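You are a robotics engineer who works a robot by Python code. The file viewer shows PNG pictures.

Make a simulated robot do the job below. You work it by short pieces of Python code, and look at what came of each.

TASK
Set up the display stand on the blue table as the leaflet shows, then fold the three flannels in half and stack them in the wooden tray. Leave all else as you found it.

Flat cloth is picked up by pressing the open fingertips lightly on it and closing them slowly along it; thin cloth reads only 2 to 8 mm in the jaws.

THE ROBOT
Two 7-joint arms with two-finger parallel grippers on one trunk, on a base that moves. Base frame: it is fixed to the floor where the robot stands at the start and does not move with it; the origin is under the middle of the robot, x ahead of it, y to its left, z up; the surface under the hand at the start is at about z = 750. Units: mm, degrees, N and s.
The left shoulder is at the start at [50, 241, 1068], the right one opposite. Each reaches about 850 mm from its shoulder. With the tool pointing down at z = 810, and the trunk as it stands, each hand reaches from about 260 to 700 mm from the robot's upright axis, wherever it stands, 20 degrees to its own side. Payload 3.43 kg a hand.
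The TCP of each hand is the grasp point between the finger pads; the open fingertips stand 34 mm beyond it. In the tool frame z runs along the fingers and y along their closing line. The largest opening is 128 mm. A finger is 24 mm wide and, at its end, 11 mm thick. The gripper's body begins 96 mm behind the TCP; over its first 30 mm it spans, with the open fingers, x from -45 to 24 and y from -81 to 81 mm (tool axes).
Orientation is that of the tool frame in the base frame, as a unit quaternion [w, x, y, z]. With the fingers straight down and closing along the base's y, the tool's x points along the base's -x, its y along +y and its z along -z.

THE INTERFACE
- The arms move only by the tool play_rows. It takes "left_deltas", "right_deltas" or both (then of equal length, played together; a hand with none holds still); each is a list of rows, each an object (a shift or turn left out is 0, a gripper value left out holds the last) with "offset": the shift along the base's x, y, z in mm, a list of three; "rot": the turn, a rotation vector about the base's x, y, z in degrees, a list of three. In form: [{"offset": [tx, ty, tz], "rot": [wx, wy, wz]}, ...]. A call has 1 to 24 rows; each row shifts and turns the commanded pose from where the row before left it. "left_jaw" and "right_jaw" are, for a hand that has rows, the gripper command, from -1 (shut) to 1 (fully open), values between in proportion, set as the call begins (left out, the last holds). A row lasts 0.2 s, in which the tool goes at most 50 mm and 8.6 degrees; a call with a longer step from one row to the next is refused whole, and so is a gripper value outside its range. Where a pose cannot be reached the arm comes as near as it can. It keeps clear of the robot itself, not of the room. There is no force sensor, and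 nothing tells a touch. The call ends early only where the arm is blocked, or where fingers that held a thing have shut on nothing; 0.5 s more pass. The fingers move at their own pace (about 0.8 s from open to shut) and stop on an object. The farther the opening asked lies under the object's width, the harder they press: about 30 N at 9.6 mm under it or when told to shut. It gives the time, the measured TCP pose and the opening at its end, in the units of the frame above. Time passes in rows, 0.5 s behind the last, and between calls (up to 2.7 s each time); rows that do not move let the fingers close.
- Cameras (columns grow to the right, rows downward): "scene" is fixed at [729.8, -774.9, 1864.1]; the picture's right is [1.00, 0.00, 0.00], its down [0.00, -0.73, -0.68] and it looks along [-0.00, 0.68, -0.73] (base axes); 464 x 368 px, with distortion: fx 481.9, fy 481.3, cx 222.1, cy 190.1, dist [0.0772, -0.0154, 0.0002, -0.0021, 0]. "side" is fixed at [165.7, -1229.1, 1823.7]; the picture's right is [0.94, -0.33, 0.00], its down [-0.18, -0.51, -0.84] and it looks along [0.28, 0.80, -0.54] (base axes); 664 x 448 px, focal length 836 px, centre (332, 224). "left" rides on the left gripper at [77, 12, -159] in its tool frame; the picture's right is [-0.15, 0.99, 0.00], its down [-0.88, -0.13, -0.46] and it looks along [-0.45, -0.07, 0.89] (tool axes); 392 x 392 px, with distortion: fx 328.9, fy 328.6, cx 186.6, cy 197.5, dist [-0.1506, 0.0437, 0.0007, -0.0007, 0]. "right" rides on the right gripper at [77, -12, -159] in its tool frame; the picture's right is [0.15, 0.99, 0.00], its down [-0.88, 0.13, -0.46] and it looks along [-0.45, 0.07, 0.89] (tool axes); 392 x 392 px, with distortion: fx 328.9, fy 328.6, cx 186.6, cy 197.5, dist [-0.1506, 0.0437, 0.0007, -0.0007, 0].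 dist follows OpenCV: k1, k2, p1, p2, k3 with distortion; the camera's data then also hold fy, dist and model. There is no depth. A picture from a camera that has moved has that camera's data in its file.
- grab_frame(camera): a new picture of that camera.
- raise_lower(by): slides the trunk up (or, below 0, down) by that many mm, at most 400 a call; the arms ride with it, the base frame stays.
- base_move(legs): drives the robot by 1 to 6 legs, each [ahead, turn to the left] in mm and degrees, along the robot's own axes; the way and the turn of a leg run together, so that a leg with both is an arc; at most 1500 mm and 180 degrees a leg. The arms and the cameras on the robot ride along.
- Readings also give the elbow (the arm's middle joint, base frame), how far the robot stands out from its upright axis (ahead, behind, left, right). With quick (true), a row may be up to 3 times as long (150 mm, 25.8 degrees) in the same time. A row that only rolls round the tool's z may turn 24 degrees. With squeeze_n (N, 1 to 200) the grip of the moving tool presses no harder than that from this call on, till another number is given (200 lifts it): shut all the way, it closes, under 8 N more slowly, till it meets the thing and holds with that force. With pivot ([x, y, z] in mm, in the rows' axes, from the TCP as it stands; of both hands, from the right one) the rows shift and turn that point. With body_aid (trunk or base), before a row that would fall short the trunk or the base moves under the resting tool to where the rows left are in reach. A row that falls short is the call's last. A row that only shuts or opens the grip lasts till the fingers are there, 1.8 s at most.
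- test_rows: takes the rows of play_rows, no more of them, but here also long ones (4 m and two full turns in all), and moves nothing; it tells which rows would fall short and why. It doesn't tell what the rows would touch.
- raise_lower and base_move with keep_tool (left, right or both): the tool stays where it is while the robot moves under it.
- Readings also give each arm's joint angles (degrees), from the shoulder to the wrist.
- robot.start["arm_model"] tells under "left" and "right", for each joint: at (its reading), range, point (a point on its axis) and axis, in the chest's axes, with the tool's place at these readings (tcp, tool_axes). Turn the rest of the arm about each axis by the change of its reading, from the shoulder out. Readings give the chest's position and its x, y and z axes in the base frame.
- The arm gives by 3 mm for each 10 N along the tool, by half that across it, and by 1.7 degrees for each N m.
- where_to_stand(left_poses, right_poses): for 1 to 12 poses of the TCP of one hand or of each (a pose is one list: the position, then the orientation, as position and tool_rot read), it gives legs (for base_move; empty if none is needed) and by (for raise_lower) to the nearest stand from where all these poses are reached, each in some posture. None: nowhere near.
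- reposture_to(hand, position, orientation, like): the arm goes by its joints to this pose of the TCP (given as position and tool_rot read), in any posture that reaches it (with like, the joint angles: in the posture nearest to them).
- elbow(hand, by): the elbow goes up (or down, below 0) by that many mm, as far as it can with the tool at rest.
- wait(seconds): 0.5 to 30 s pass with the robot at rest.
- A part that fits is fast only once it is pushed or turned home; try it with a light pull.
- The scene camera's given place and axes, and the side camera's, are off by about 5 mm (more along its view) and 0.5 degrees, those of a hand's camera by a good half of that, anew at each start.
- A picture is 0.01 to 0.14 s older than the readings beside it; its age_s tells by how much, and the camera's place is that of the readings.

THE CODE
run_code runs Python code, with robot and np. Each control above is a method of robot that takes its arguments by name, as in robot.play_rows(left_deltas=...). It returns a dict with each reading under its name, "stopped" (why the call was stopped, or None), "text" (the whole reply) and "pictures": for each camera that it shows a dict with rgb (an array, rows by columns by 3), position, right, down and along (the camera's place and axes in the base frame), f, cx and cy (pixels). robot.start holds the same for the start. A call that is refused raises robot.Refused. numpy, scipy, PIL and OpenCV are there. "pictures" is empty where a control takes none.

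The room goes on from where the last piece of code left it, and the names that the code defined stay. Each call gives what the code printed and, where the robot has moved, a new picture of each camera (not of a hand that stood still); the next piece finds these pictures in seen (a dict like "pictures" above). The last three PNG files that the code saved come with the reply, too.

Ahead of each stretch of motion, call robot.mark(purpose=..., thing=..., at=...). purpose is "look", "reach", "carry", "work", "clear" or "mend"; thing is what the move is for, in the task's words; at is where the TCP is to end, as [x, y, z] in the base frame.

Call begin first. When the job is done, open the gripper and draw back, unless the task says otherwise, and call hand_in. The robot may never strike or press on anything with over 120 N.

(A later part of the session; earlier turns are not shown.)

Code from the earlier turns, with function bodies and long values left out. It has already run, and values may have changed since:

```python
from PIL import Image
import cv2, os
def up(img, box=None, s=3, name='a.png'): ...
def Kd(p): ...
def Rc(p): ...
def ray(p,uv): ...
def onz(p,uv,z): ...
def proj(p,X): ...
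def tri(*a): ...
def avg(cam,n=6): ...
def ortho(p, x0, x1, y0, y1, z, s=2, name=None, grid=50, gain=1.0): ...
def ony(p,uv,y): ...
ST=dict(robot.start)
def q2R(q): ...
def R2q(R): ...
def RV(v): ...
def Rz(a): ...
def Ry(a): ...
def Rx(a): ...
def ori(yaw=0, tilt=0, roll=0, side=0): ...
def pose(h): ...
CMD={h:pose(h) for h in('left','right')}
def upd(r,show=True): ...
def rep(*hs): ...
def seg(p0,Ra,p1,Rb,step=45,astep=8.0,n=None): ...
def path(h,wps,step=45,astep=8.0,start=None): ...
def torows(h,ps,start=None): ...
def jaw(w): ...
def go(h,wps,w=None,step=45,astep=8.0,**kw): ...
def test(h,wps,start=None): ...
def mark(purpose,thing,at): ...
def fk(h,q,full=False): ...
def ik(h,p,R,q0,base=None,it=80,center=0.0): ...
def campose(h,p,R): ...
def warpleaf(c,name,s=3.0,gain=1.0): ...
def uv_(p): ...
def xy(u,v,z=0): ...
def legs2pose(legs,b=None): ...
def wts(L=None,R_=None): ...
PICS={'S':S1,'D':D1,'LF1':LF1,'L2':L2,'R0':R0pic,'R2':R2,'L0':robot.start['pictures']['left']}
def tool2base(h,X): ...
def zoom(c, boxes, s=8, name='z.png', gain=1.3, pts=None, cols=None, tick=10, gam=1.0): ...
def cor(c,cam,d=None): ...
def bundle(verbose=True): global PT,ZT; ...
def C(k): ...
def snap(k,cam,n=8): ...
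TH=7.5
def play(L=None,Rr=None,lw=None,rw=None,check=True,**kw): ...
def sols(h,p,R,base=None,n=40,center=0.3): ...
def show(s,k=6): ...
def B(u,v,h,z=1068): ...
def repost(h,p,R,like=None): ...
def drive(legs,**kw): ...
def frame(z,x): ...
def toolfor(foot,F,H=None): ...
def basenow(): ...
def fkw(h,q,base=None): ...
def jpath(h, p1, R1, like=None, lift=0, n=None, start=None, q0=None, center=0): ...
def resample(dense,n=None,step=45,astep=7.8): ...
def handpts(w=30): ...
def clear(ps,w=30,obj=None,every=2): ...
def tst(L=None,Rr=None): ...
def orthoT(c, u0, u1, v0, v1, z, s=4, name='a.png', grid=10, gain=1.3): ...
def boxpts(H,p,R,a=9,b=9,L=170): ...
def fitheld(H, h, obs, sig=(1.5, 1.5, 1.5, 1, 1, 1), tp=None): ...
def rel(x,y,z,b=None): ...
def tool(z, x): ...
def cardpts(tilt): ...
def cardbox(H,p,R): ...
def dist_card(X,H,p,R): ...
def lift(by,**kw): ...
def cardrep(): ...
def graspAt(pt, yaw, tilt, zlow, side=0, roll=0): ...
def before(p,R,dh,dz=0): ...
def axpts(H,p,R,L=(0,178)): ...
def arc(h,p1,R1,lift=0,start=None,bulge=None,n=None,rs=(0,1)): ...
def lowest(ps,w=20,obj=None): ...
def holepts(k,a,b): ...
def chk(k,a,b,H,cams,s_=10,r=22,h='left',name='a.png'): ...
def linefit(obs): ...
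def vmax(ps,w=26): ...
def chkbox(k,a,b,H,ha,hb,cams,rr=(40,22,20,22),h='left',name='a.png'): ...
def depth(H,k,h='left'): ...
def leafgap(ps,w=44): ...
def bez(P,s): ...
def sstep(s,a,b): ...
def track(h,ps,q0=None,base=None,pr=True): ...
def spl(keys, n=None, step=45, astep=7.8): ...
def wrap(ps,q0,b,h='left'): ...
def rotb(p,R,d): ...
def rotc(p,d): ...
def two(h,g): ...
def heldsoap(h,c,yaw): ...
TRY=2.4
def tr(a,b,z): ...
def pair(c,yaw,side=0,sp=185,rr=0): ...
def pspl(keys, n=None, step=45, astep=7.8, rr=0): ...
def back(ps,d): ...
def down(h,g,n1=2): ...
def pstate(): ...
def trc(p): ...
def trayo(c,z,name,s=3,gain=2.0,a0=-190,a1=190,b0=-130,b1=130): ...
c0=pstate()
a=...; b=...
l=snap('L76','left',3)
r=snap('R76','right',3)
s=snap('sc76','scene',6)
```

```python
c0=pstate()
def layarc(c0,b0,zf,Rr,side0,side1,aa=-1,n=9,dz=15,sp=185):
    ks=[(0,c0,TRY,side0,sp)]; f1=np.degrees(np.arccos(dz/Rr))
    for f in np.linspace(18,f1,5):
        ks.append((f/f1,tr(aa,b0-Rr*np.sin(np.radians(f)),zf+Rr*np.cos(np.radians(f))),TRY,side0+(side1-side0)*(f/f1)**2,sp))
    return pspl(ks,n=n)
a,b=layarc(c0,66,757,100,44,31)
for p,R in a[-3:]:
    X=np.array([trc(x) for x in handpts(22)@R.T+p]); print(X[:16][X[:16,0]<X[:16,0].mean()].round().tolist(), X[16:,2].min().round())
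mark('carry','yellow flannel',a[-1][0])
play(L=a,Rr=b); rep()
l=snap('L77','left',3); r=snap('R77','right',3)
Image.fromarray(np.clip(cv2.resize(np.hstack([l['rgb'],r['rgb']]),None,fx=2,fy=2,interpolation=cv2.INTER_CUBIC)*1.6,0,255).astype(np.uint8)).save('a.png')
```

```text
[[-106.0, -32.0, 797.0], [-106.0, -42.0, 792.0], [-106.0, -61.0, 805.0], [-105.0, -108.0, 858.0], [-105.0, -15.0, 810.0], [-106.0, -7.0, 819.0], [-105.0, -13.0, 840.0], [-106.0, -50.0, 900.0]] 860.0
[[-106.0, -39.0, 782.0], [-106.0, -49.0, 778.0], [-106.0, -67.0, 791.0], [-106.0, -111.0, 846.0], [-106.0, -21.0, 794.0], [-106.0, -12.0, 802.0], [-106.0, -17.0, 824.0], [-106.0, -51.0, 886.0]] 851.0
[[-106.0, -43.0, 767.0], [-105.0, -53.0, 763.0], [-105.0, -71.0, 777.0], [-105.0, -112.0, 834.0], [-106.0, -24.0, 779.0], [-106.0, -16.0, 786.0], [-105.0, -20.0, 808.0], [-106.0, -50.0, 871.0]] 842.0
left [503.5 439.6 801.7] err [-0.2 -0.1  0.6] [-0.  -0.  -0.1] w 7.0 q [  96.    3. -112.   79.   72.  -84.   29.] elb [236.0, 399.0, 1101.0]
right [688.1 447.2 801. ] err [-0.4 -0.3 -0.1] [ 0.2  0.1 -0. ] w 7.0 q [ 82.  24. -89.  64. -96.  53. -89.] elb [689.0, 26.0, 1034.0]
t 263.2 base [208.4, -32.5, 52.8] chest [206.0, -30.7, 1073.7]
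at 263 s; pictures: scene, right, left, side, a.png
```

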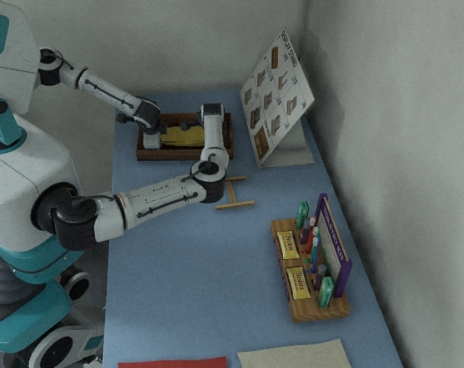

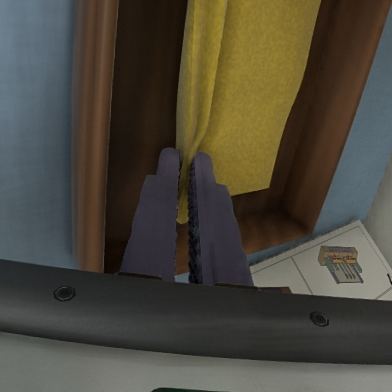

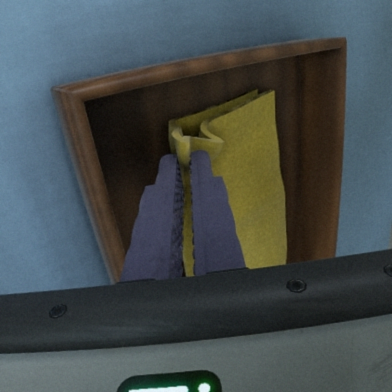

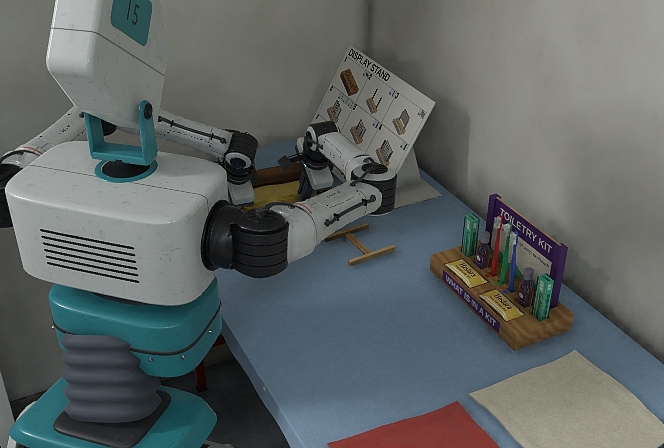

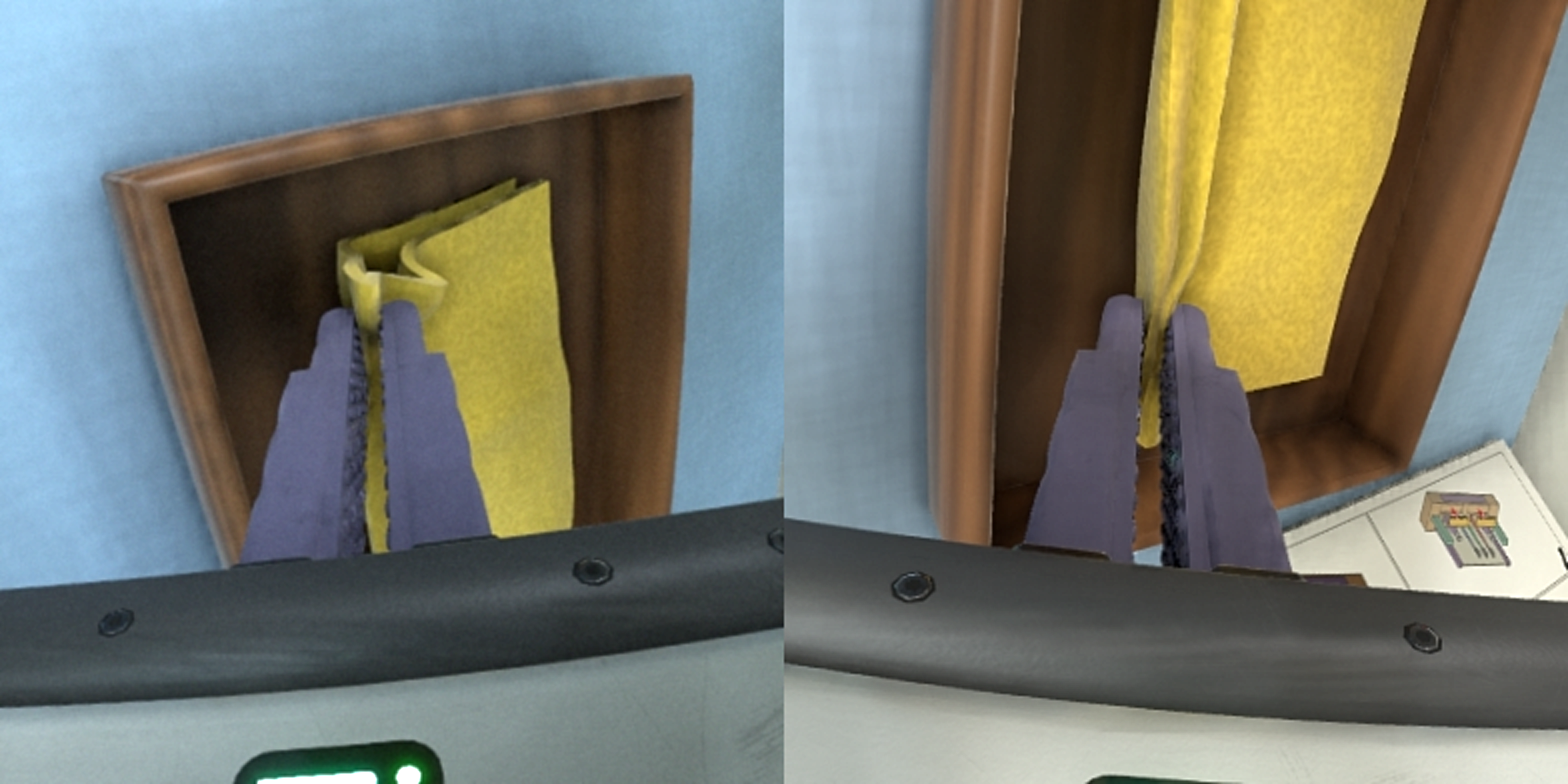

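```python
l=C('L77'); r=C('R77')
print(trc(onz(l,(274,91),762)).round(),trc(onz(l,(257,90),759)).round(),trc(onz(l,(285,200),762)).round(),trc(onz(r,(269.5,188),762)).round(),trc(onz(r,(300,70),762)).round(),trc(onz(l,(169,121),759)).round())
zoom(l,[(150,75,290,190)],9,'a.png',2.0)
```

```text
[-124.   57.  762.] [-128.   42.  759.] [-28.  65. 762.] [122.  64. 762.] [ 25.  62. 762.] [-123.  -33.  759.]
at 263 s; pictures: a.png
```

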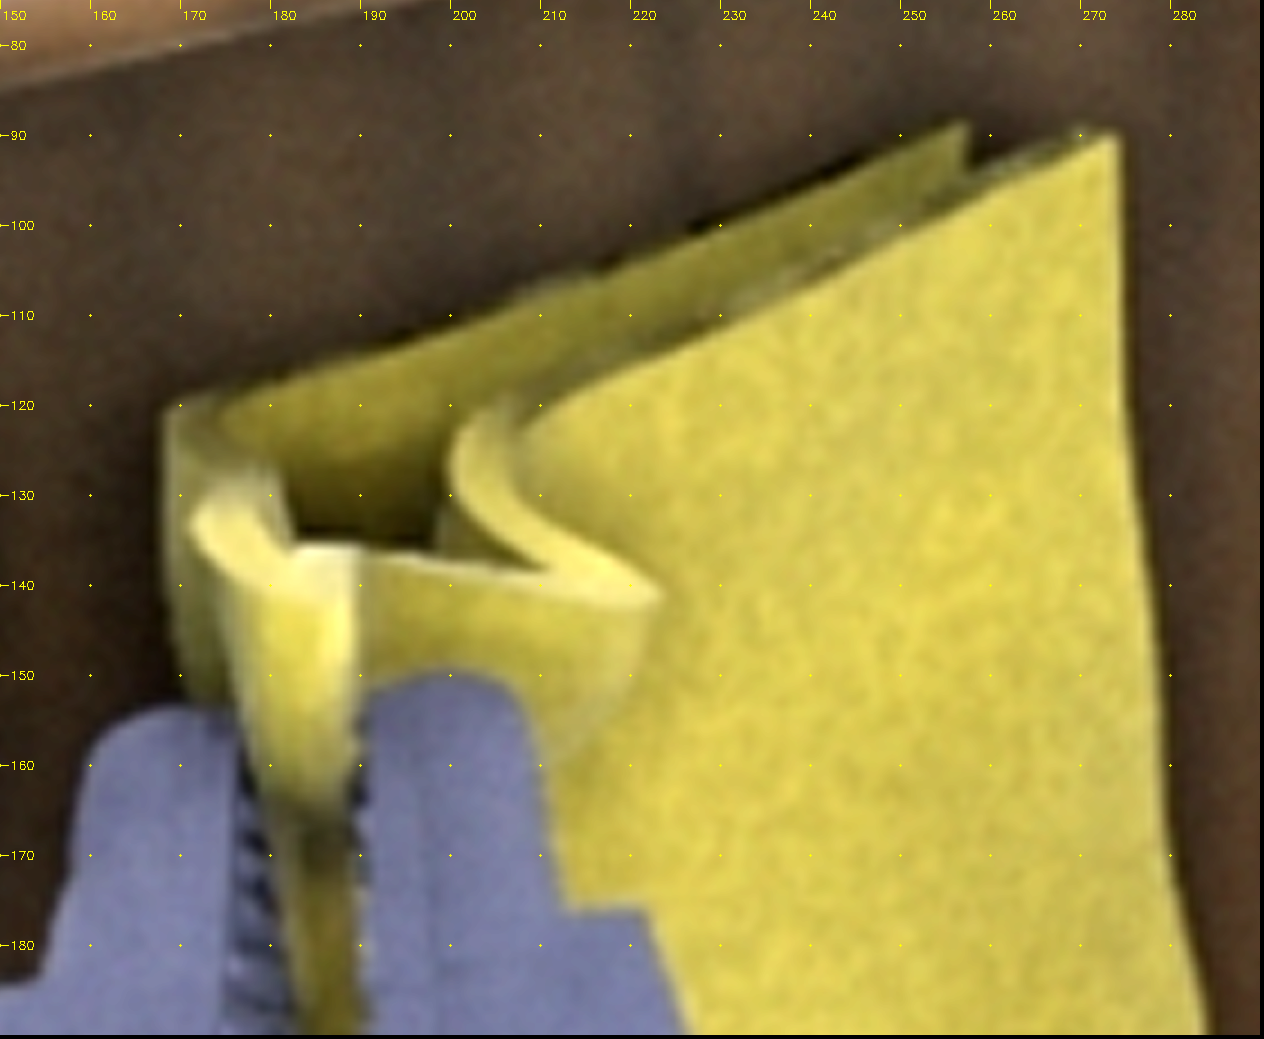

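```python
c0=pstate(); print(trc(c0))
a,b=pspl([(0,c0,TRY,31,185),(1,tr(-1,-47,771),TRY,20,185)],n=3)
mark('work','yellow flannel',a[-1][0])
play(L=a,Rr=b); rep()
l=snap('L78','left',3); r=snap('R78','right',3)
Image.fromarray(np.clip(cv2.resize(np.hstack([l['rgb'],r['rgb']]),None,fx=2,fy=2,interpolation=cv2.INTER_CUBIC)*1.6,0,255).astype(np.uint8)).save('a.png')
trayo(l,761,'b.png',5,2.0,-150,0,-100,100)
```

```text
[ -1.         -32.86859967 772.        ]
left [503.8 430.9 803.7] err [-0.2 -0.6  0.8] [-0.1 -0.2 -0.3] w 7.0 q [  95.    6. -106.   77.   80.  -83.   22.] elb [220.0, 411.0, 1095.0]
right [688.9 439.8 803.1] err [0.  0.5 0.2] [-0.1 -0.2  0.1] w 7.0 q [ 85.  16. -90.  53. -92.  66. -94.] elb [666.0, 61.0, 1048.0]
t 264.3 base [208.4, -32.5, 52.8] chest [206.1, -30.5, 1073.7]
at 264 s; pictures: scene, right, left, side, a.png, b.png
```

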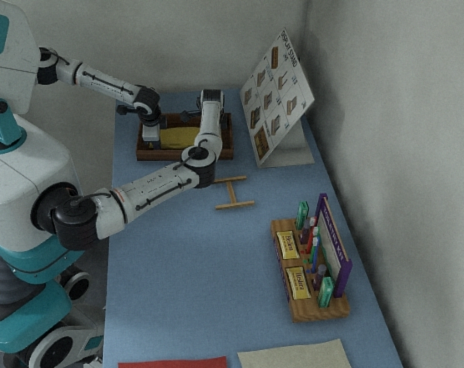

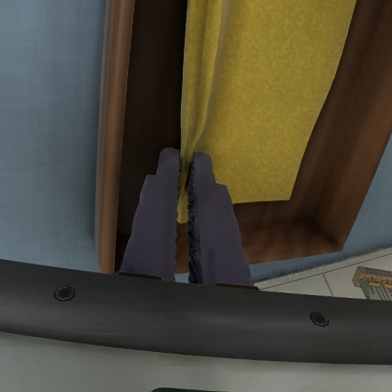

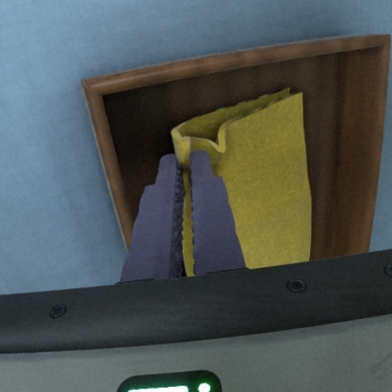

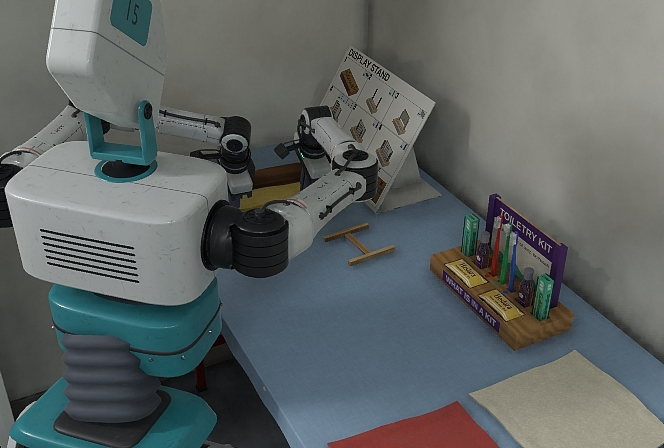

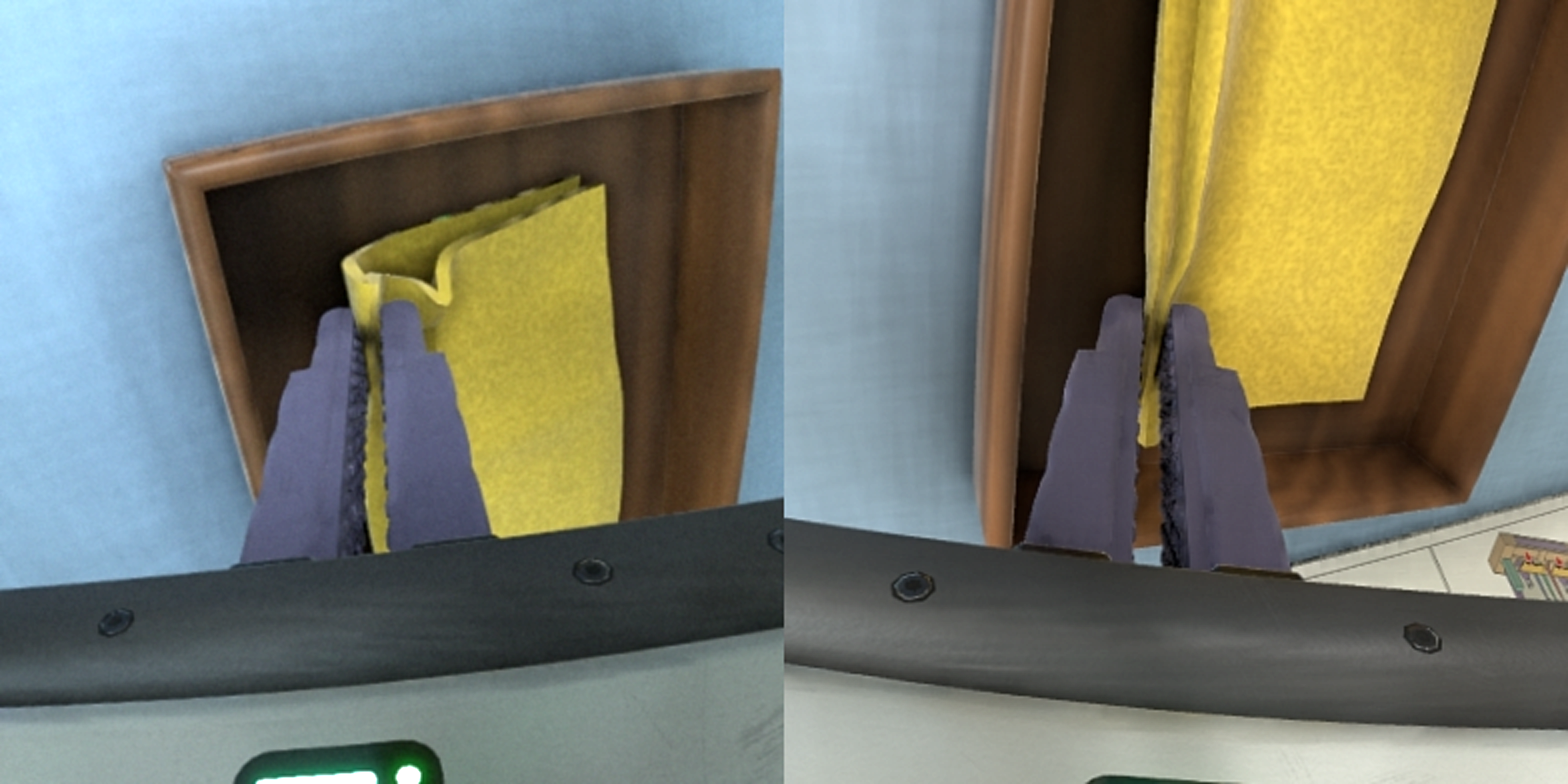

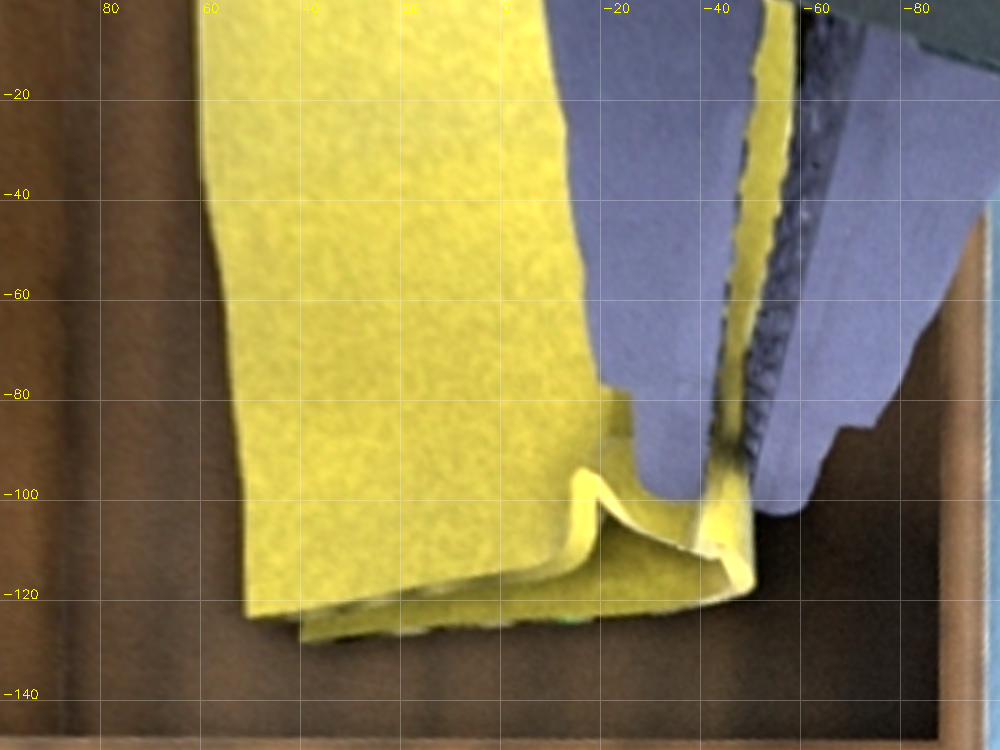

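```python
c0=pstate()
a,b=pspl([(0,c0,TRY,20,185),(0.4,tr(-1,-58,800),TRY,20,185),(1,tr(-10,-85,850),TRY,16,185)],n=4)
mark('clear','yellow flannel',a[-1][0])
play(L=[CMD['left']]*2,Rr=[CMD['right']]*2,lw=19,rw=19); rep()
l=snap('L79','left',2); r=snap('R79','right',2)
Image.fromarray(np.clip(cv2.resize(np.hstack([l['rgb'],r['rgb']]),None,fx=2,fy=2,interpolation=cv2.INTER_CUBIC)*1.6,0,255).astype(np.uint8)).save('a.png')
```

```text
left [503.8 431.8 803.6] err [-0.2  0.3  0.7] [-0.1 -0.1 -0.3] w 18.9 q [  95.    6. -106.   76.   80.  -83.   21.] elb [220.0, 411.0, 1095.0]
right [688.7 439.3 803.2] err [-0.2  0.   0.3] [-0.1 -0.2  0.1] w 19.2 q [ 85.  17. -90.  53. -92.  66. -94.] elb [666.0, 60.0, 1048.0]
t 265.2 base [208.4, -32.5, 52.8] chest [206.0, -30.5, 1073.7]
at 265 s; pictures: scene, right, left, side, a.png
```

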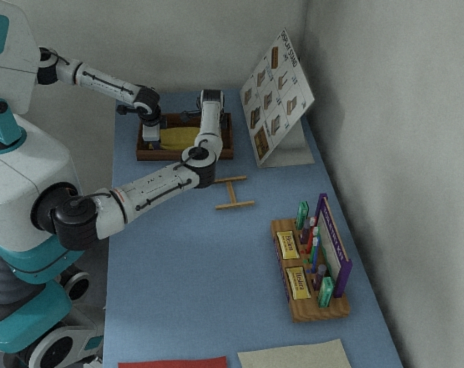

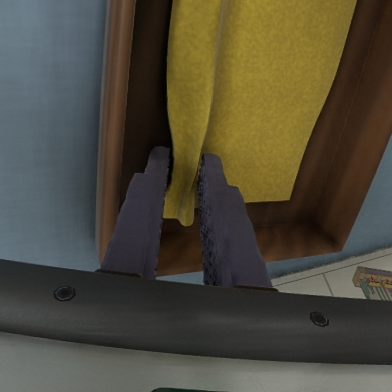

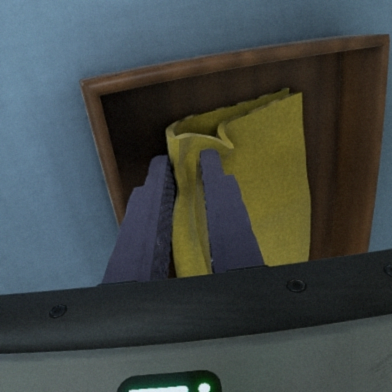

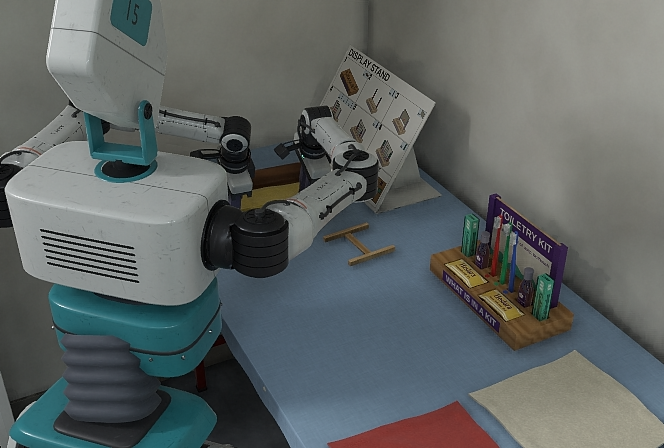

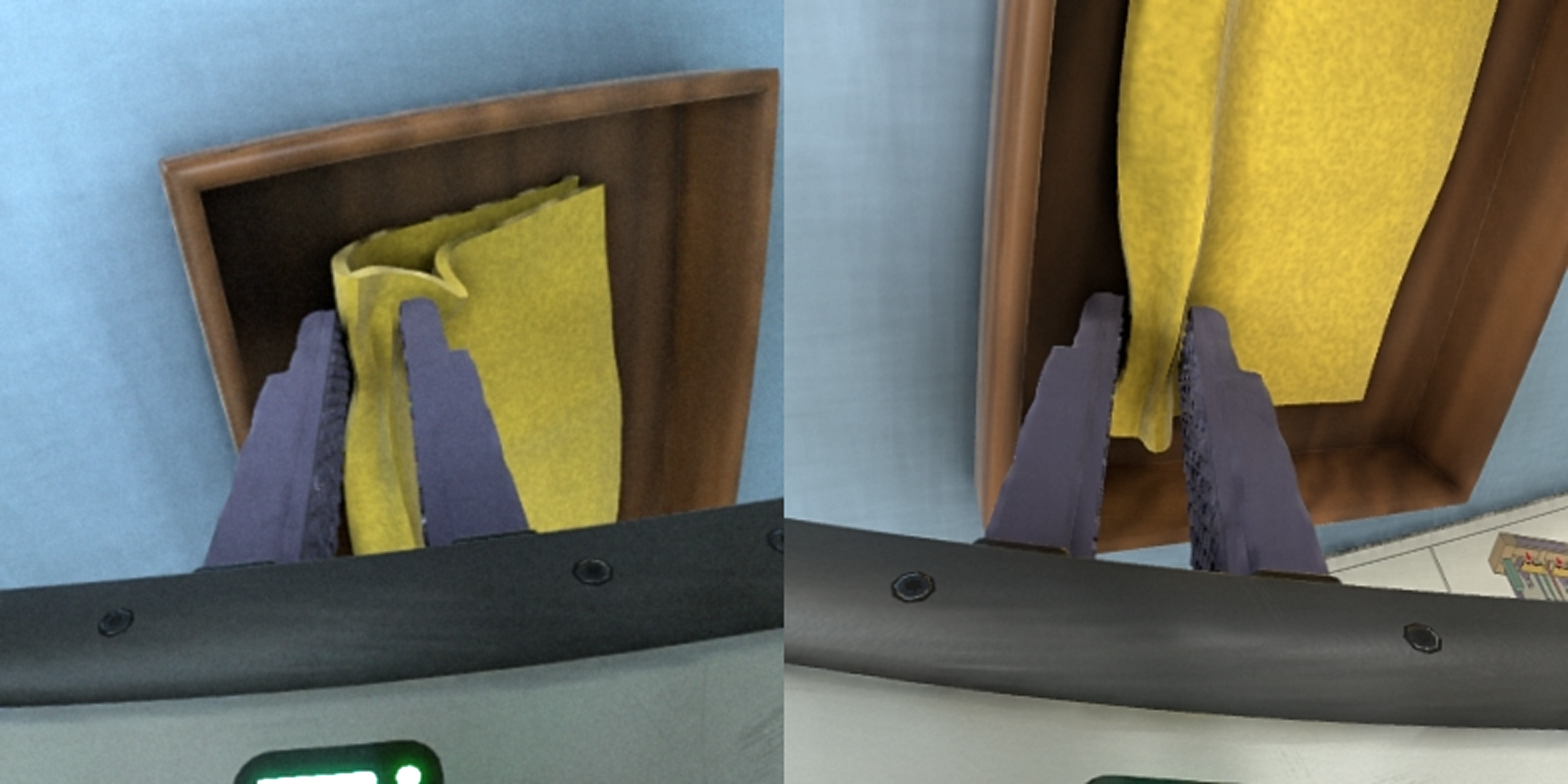

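```python
play(L=a,Rr=b); rep()
snap('L80','left',1)
l=snap('L80','left',3); r=snap('R80','right',3); s=snap('sc80','scene',6)
Image.fromarray(np.clip(cv2.resize(np.hstack([l['rgb'],r['rgb']]),None,fx=2,fy=2,interpolation=cv2.INTER_CUBIC)*1.6,0,255).astype(np.uint8)).save('a.png')
trayo(l,761,'b.png',4,2.0,-150,60,-100,100); trayo(r,761,'c.png',4,2.0,-60,160,-100,100)
```

```text
left [495.9 395.6 883.7] err [-0.6  0.2  1. ] [-0.   0.1 -0.3] w 18.9 q [ 102.    8. -100.   82.   88.  -90.   22.] elb [210.0, 411.0, 1136.0]
right [680.7 403.1 883.7] err [-0.7 -0.1  1. ] [ 0.1 -0.3 -0. ] w 19.2 q [ 94.  22. -89.  64. -89.  77. -88.] elb [684.0, 37.0, 1092.0]
t 266.5 base [208.3, -32.5, 52.8] chest [205.9, -30.3, 1073.5]
at 266 s; pictures: scene, right, left, side, a.png, b.png, c.png
```

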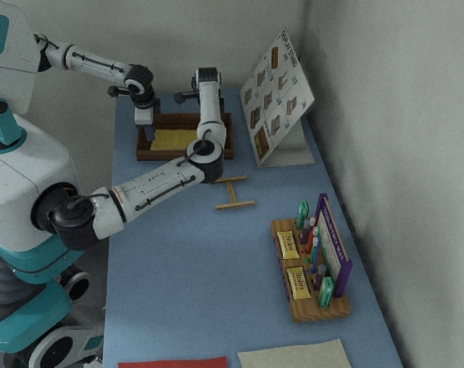

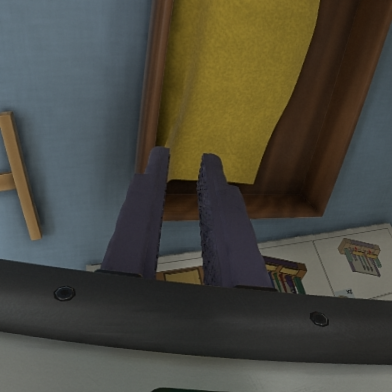

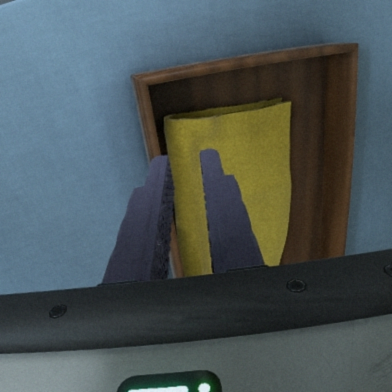

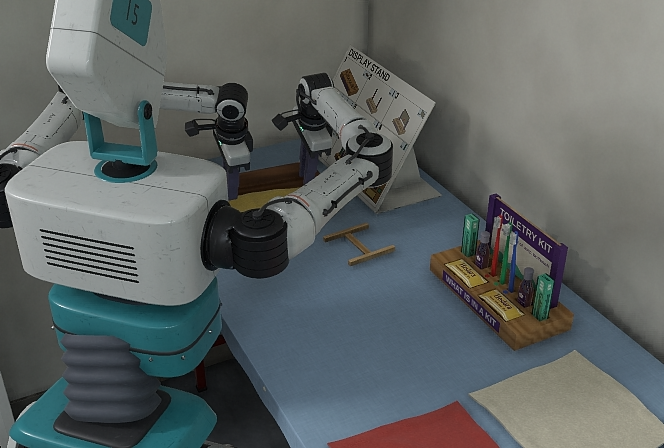

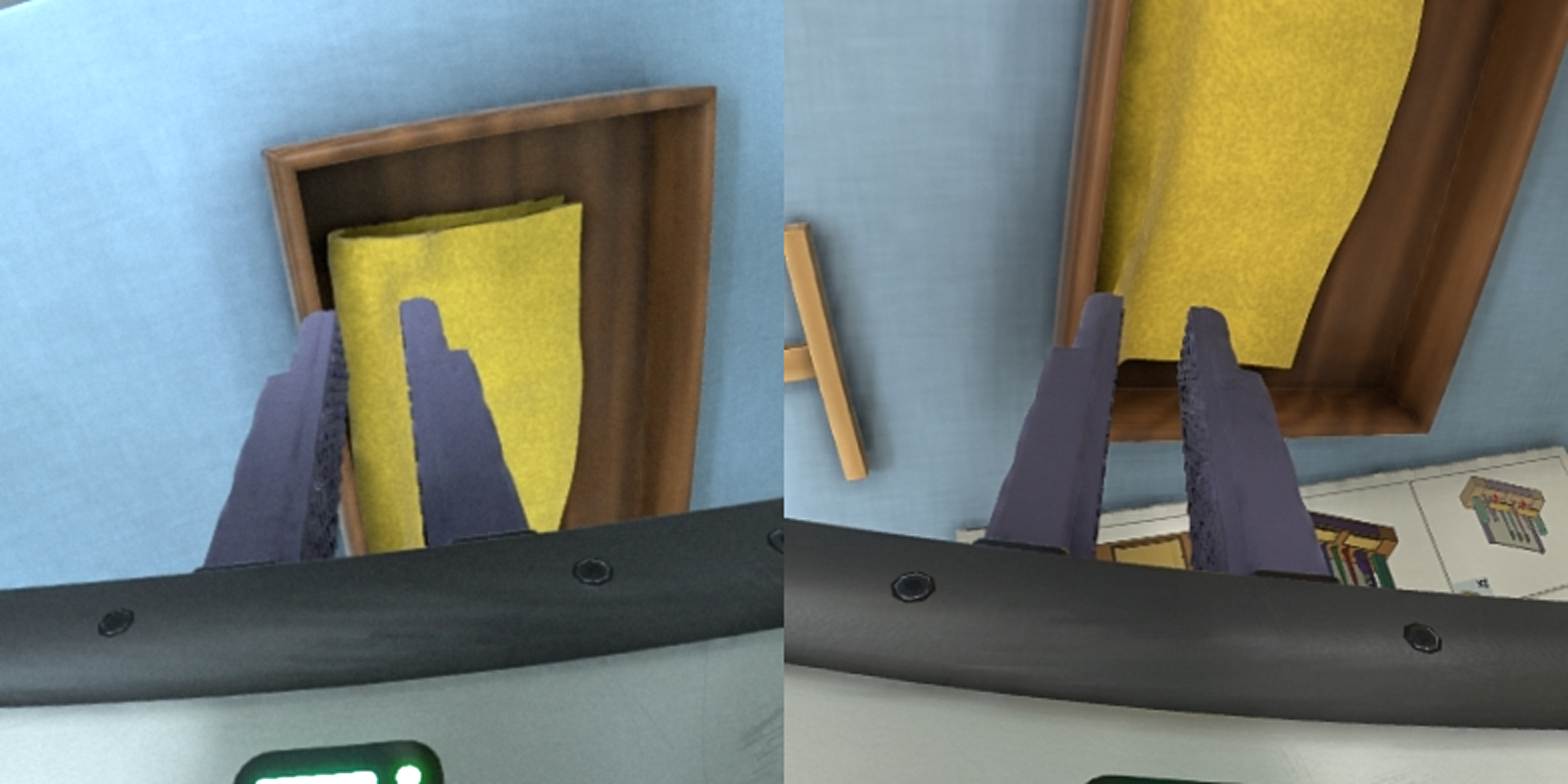

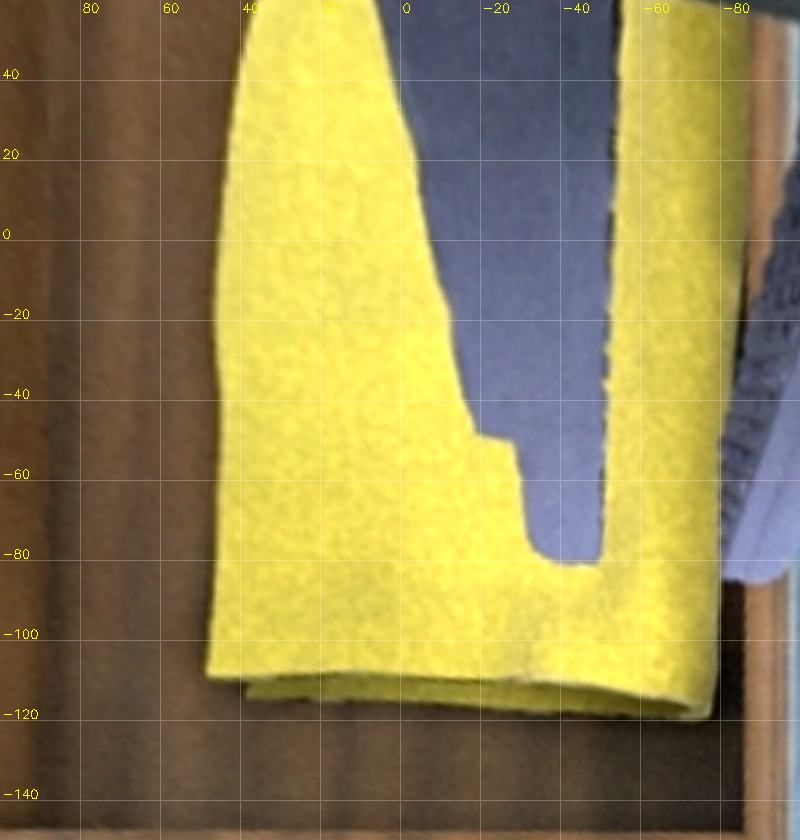

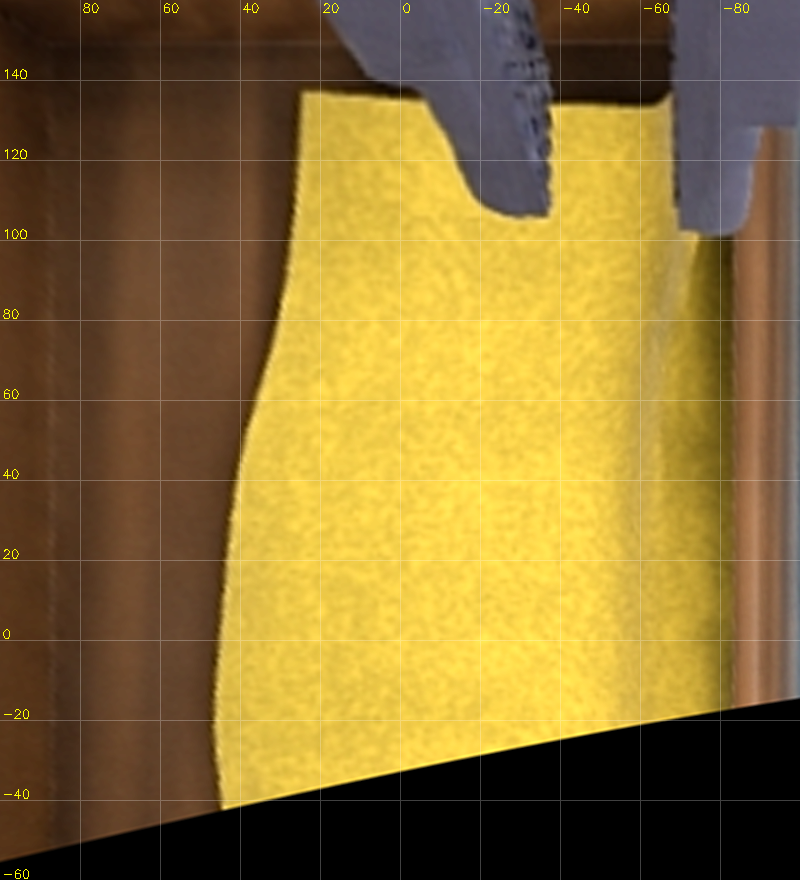

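```python
orthoT(C('R72'),440,700,-360,-180,755,3,'a.png',20)
trayo(C('R78'),762,'b.png',4,2.0,0,160,-100,100)
d=snap('sd80','side',8)
zoom([C('R80'),C('sc80'),d],[(140,90,280,210),(135,105,235,165),(215,150,345,240)],5,'c.png',2.0,cols=3)
print(trc(C('R80')['position']),trc(C('L80')['position']))
```

```text
[   3.46209128 -146.61283206 1030.23440499] [-180.92270337 -127.15576331 1041.9601945 ]
at 266 s; pictures: a.png, b.png
```

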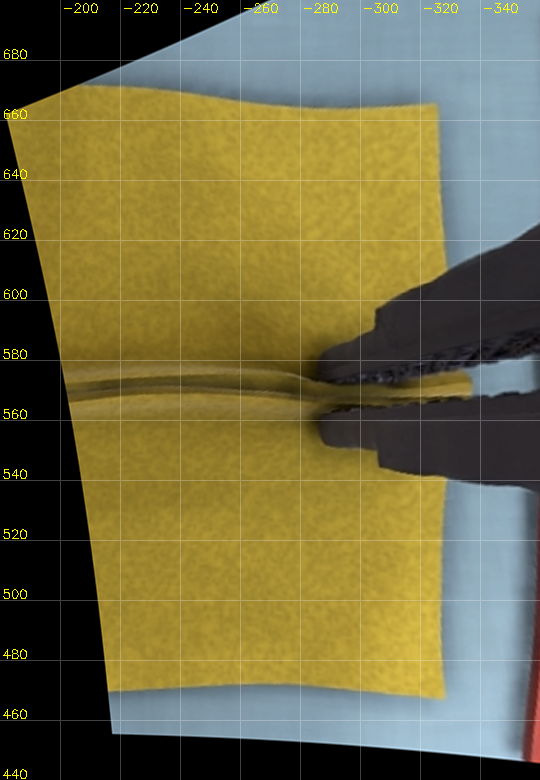

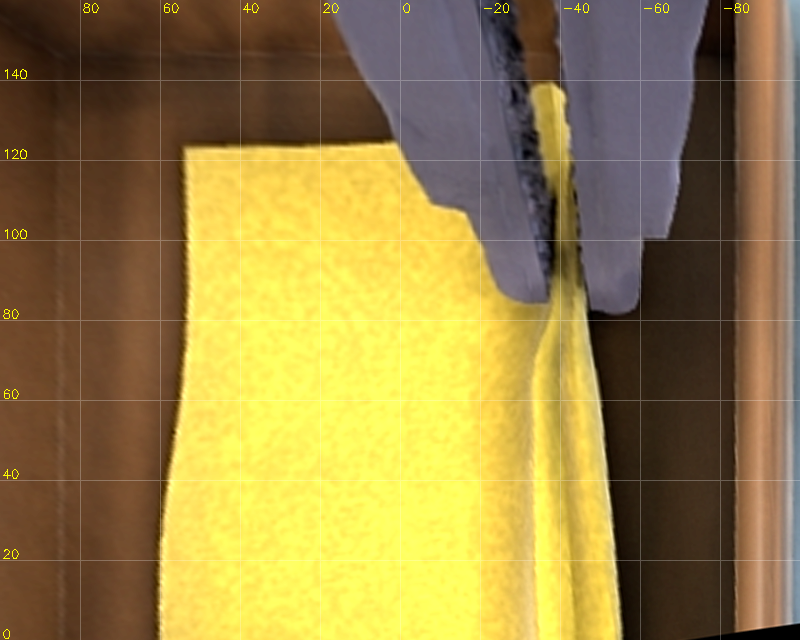

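```python
tiles=[]
for k in ['R54','R67','L54','L17','L18','L7','R2','R17']:
    if k in PICS:
        orthoT(C(k),410,1010,-650,-330,755,1.2,'t.png',50); im=np.array(Image.open('t.png')); cv2.putText(im,k,(150,40),0,1,(255,255,255),2); tiles.append(im)
os.remove('t.png')
while len(tiles)<8: tiles.append(tiles[0]*0)
Image.fromarray(np.vstack([np.hstack(tiles[:4]),np.hstack(tiles[4:])])).save('a.png')
```

```text
at 266 s; pictures: a.png
```

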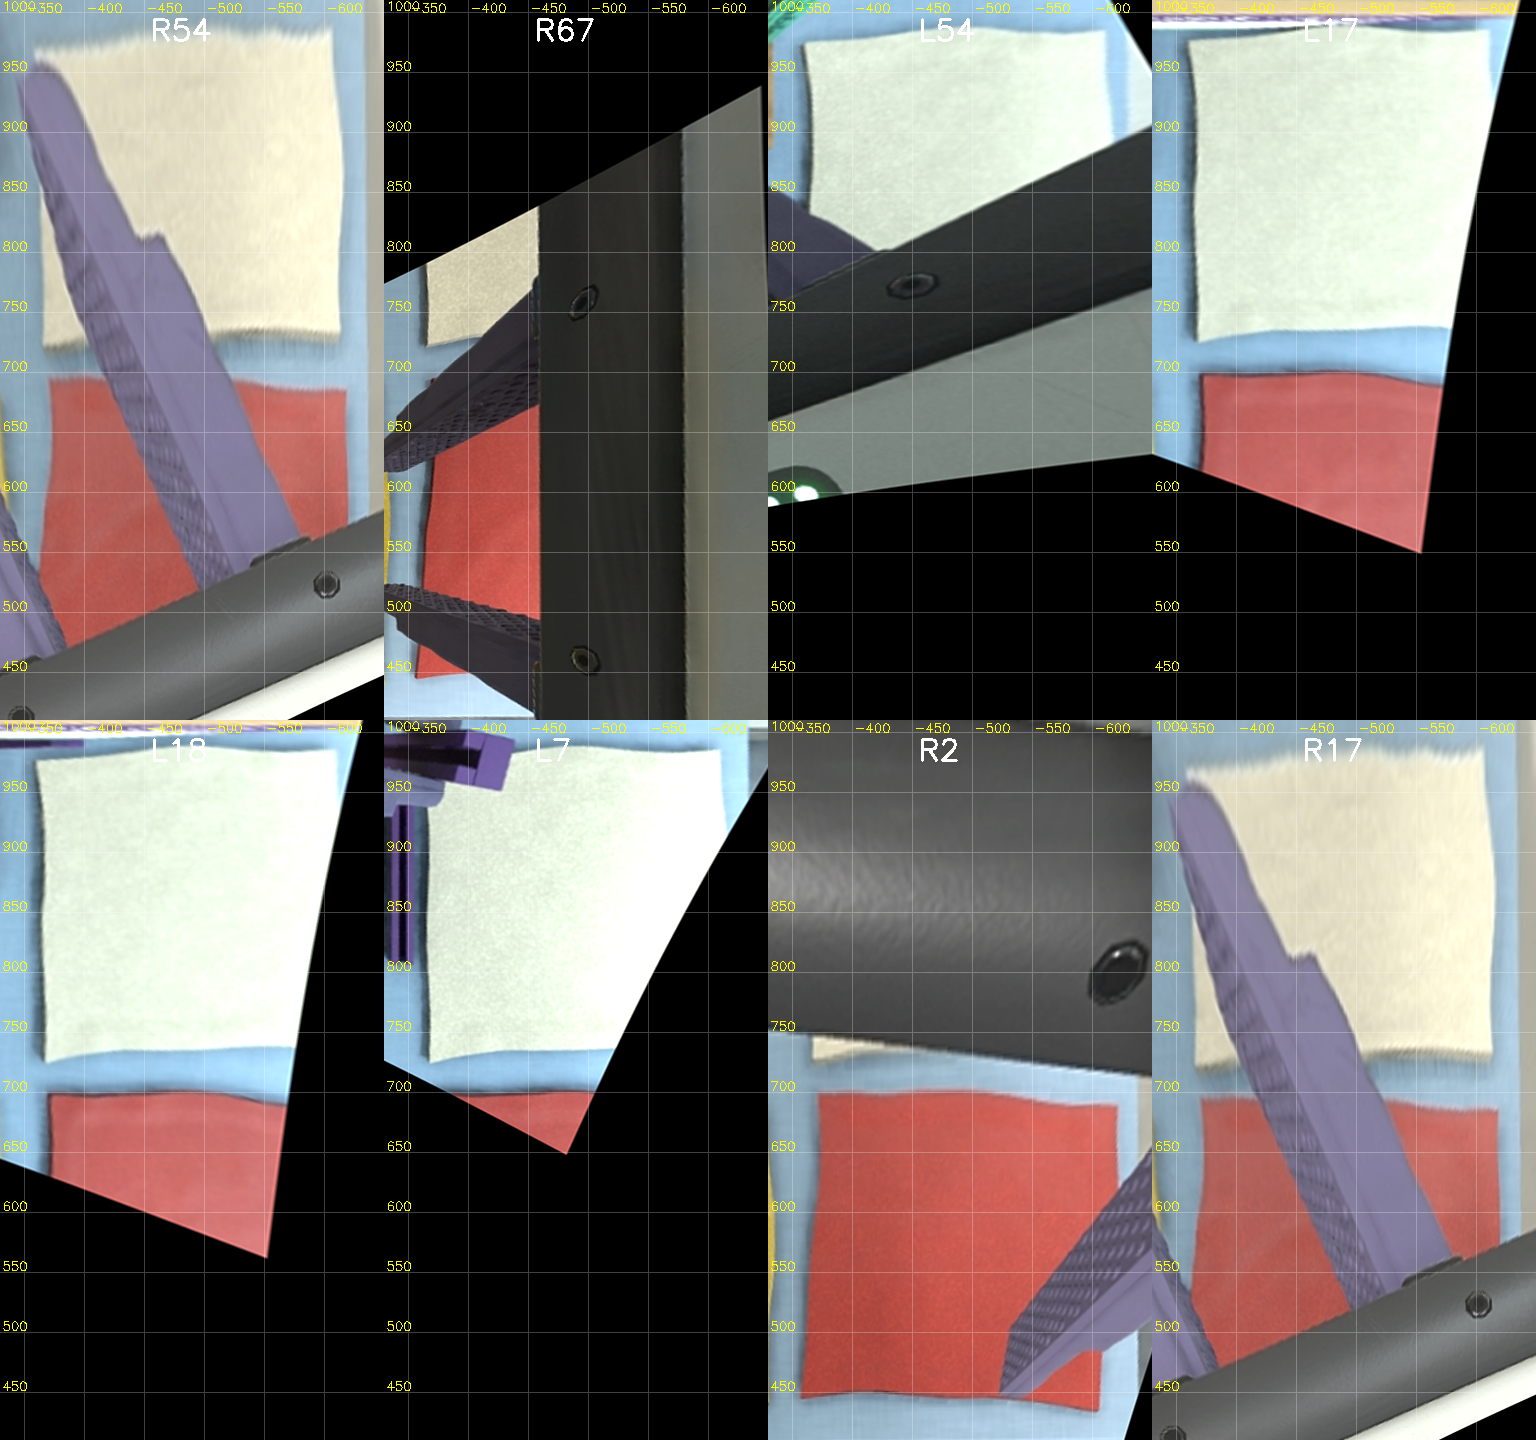

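```python
cb=np.array([ST['chest position'][0],ST['chest position'][1],0.])
D2=-80.5; rc=xy(569,-488.5,860); c0=pstate()
c1p=cb+Rz(-D2)@(rc-cb); print(trc(c1p),TH-92.2-D2)
a,b=pspl([(0,c0,TRY,16,185),(1,c1p,TH-92.2-D2,0,185)])
La,Rb=pair(cb+Rz(-D2)@(xy(569,-488.5,752.5)-cb),TH-92.2-D2)
if tst(L=a+[La],Rr=b+[Rb]):
    mark('reach','red flannel',pair(xy(569,-488.5,752.5),TH-92.2)[0][0])
    play(L=a,Rr=b,lw=60,rw=60); rep()
    l=snap('L81','left',4); r=snap('R81','right',4); s=snap('sc81','scene',8)
    trayo(r,761,'a.png',4,2.0,-60,160,-100,100); trayo(l,761,'b.png',4,2.0,-150,100,-100,100); zoom(s,[(135,105,235,165)],10,'c.png',2.0)
    print(trc(r['position']),trc(l['position']))
```

```text
[  47.893034   -172.92752539  860.        ] -4.200000000000003
every row is in reach
left [557.7 329.3 894.6] err [-0.1 -0.7  0.6] [ 0.   0.2 -0.2] w 60.5 q [ 98.  -4. -92.  61.  99. -92.   8.] elb [261.0, 374.0, 1118.0]
right [742.  316.1 895. ] err [-0.3 -0.4  1. ] [-0.2 -0.1 -0.2] w 59.8 q [ 98.  25. -94.  57. -84.  94. -91.] elb [693.0, 21.0, 1111.0]
t 267.7 base [208.4, -32.5, 52.8] chest [206.0, -30.5, 1074.1]
[  60.90861926 -183.64757099 1050.67205766] [-119.51747687 -142.62745306 1056.11111609]
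at 268 s; pictures: scene, right, left, side, a.png, b.png, c.png
```

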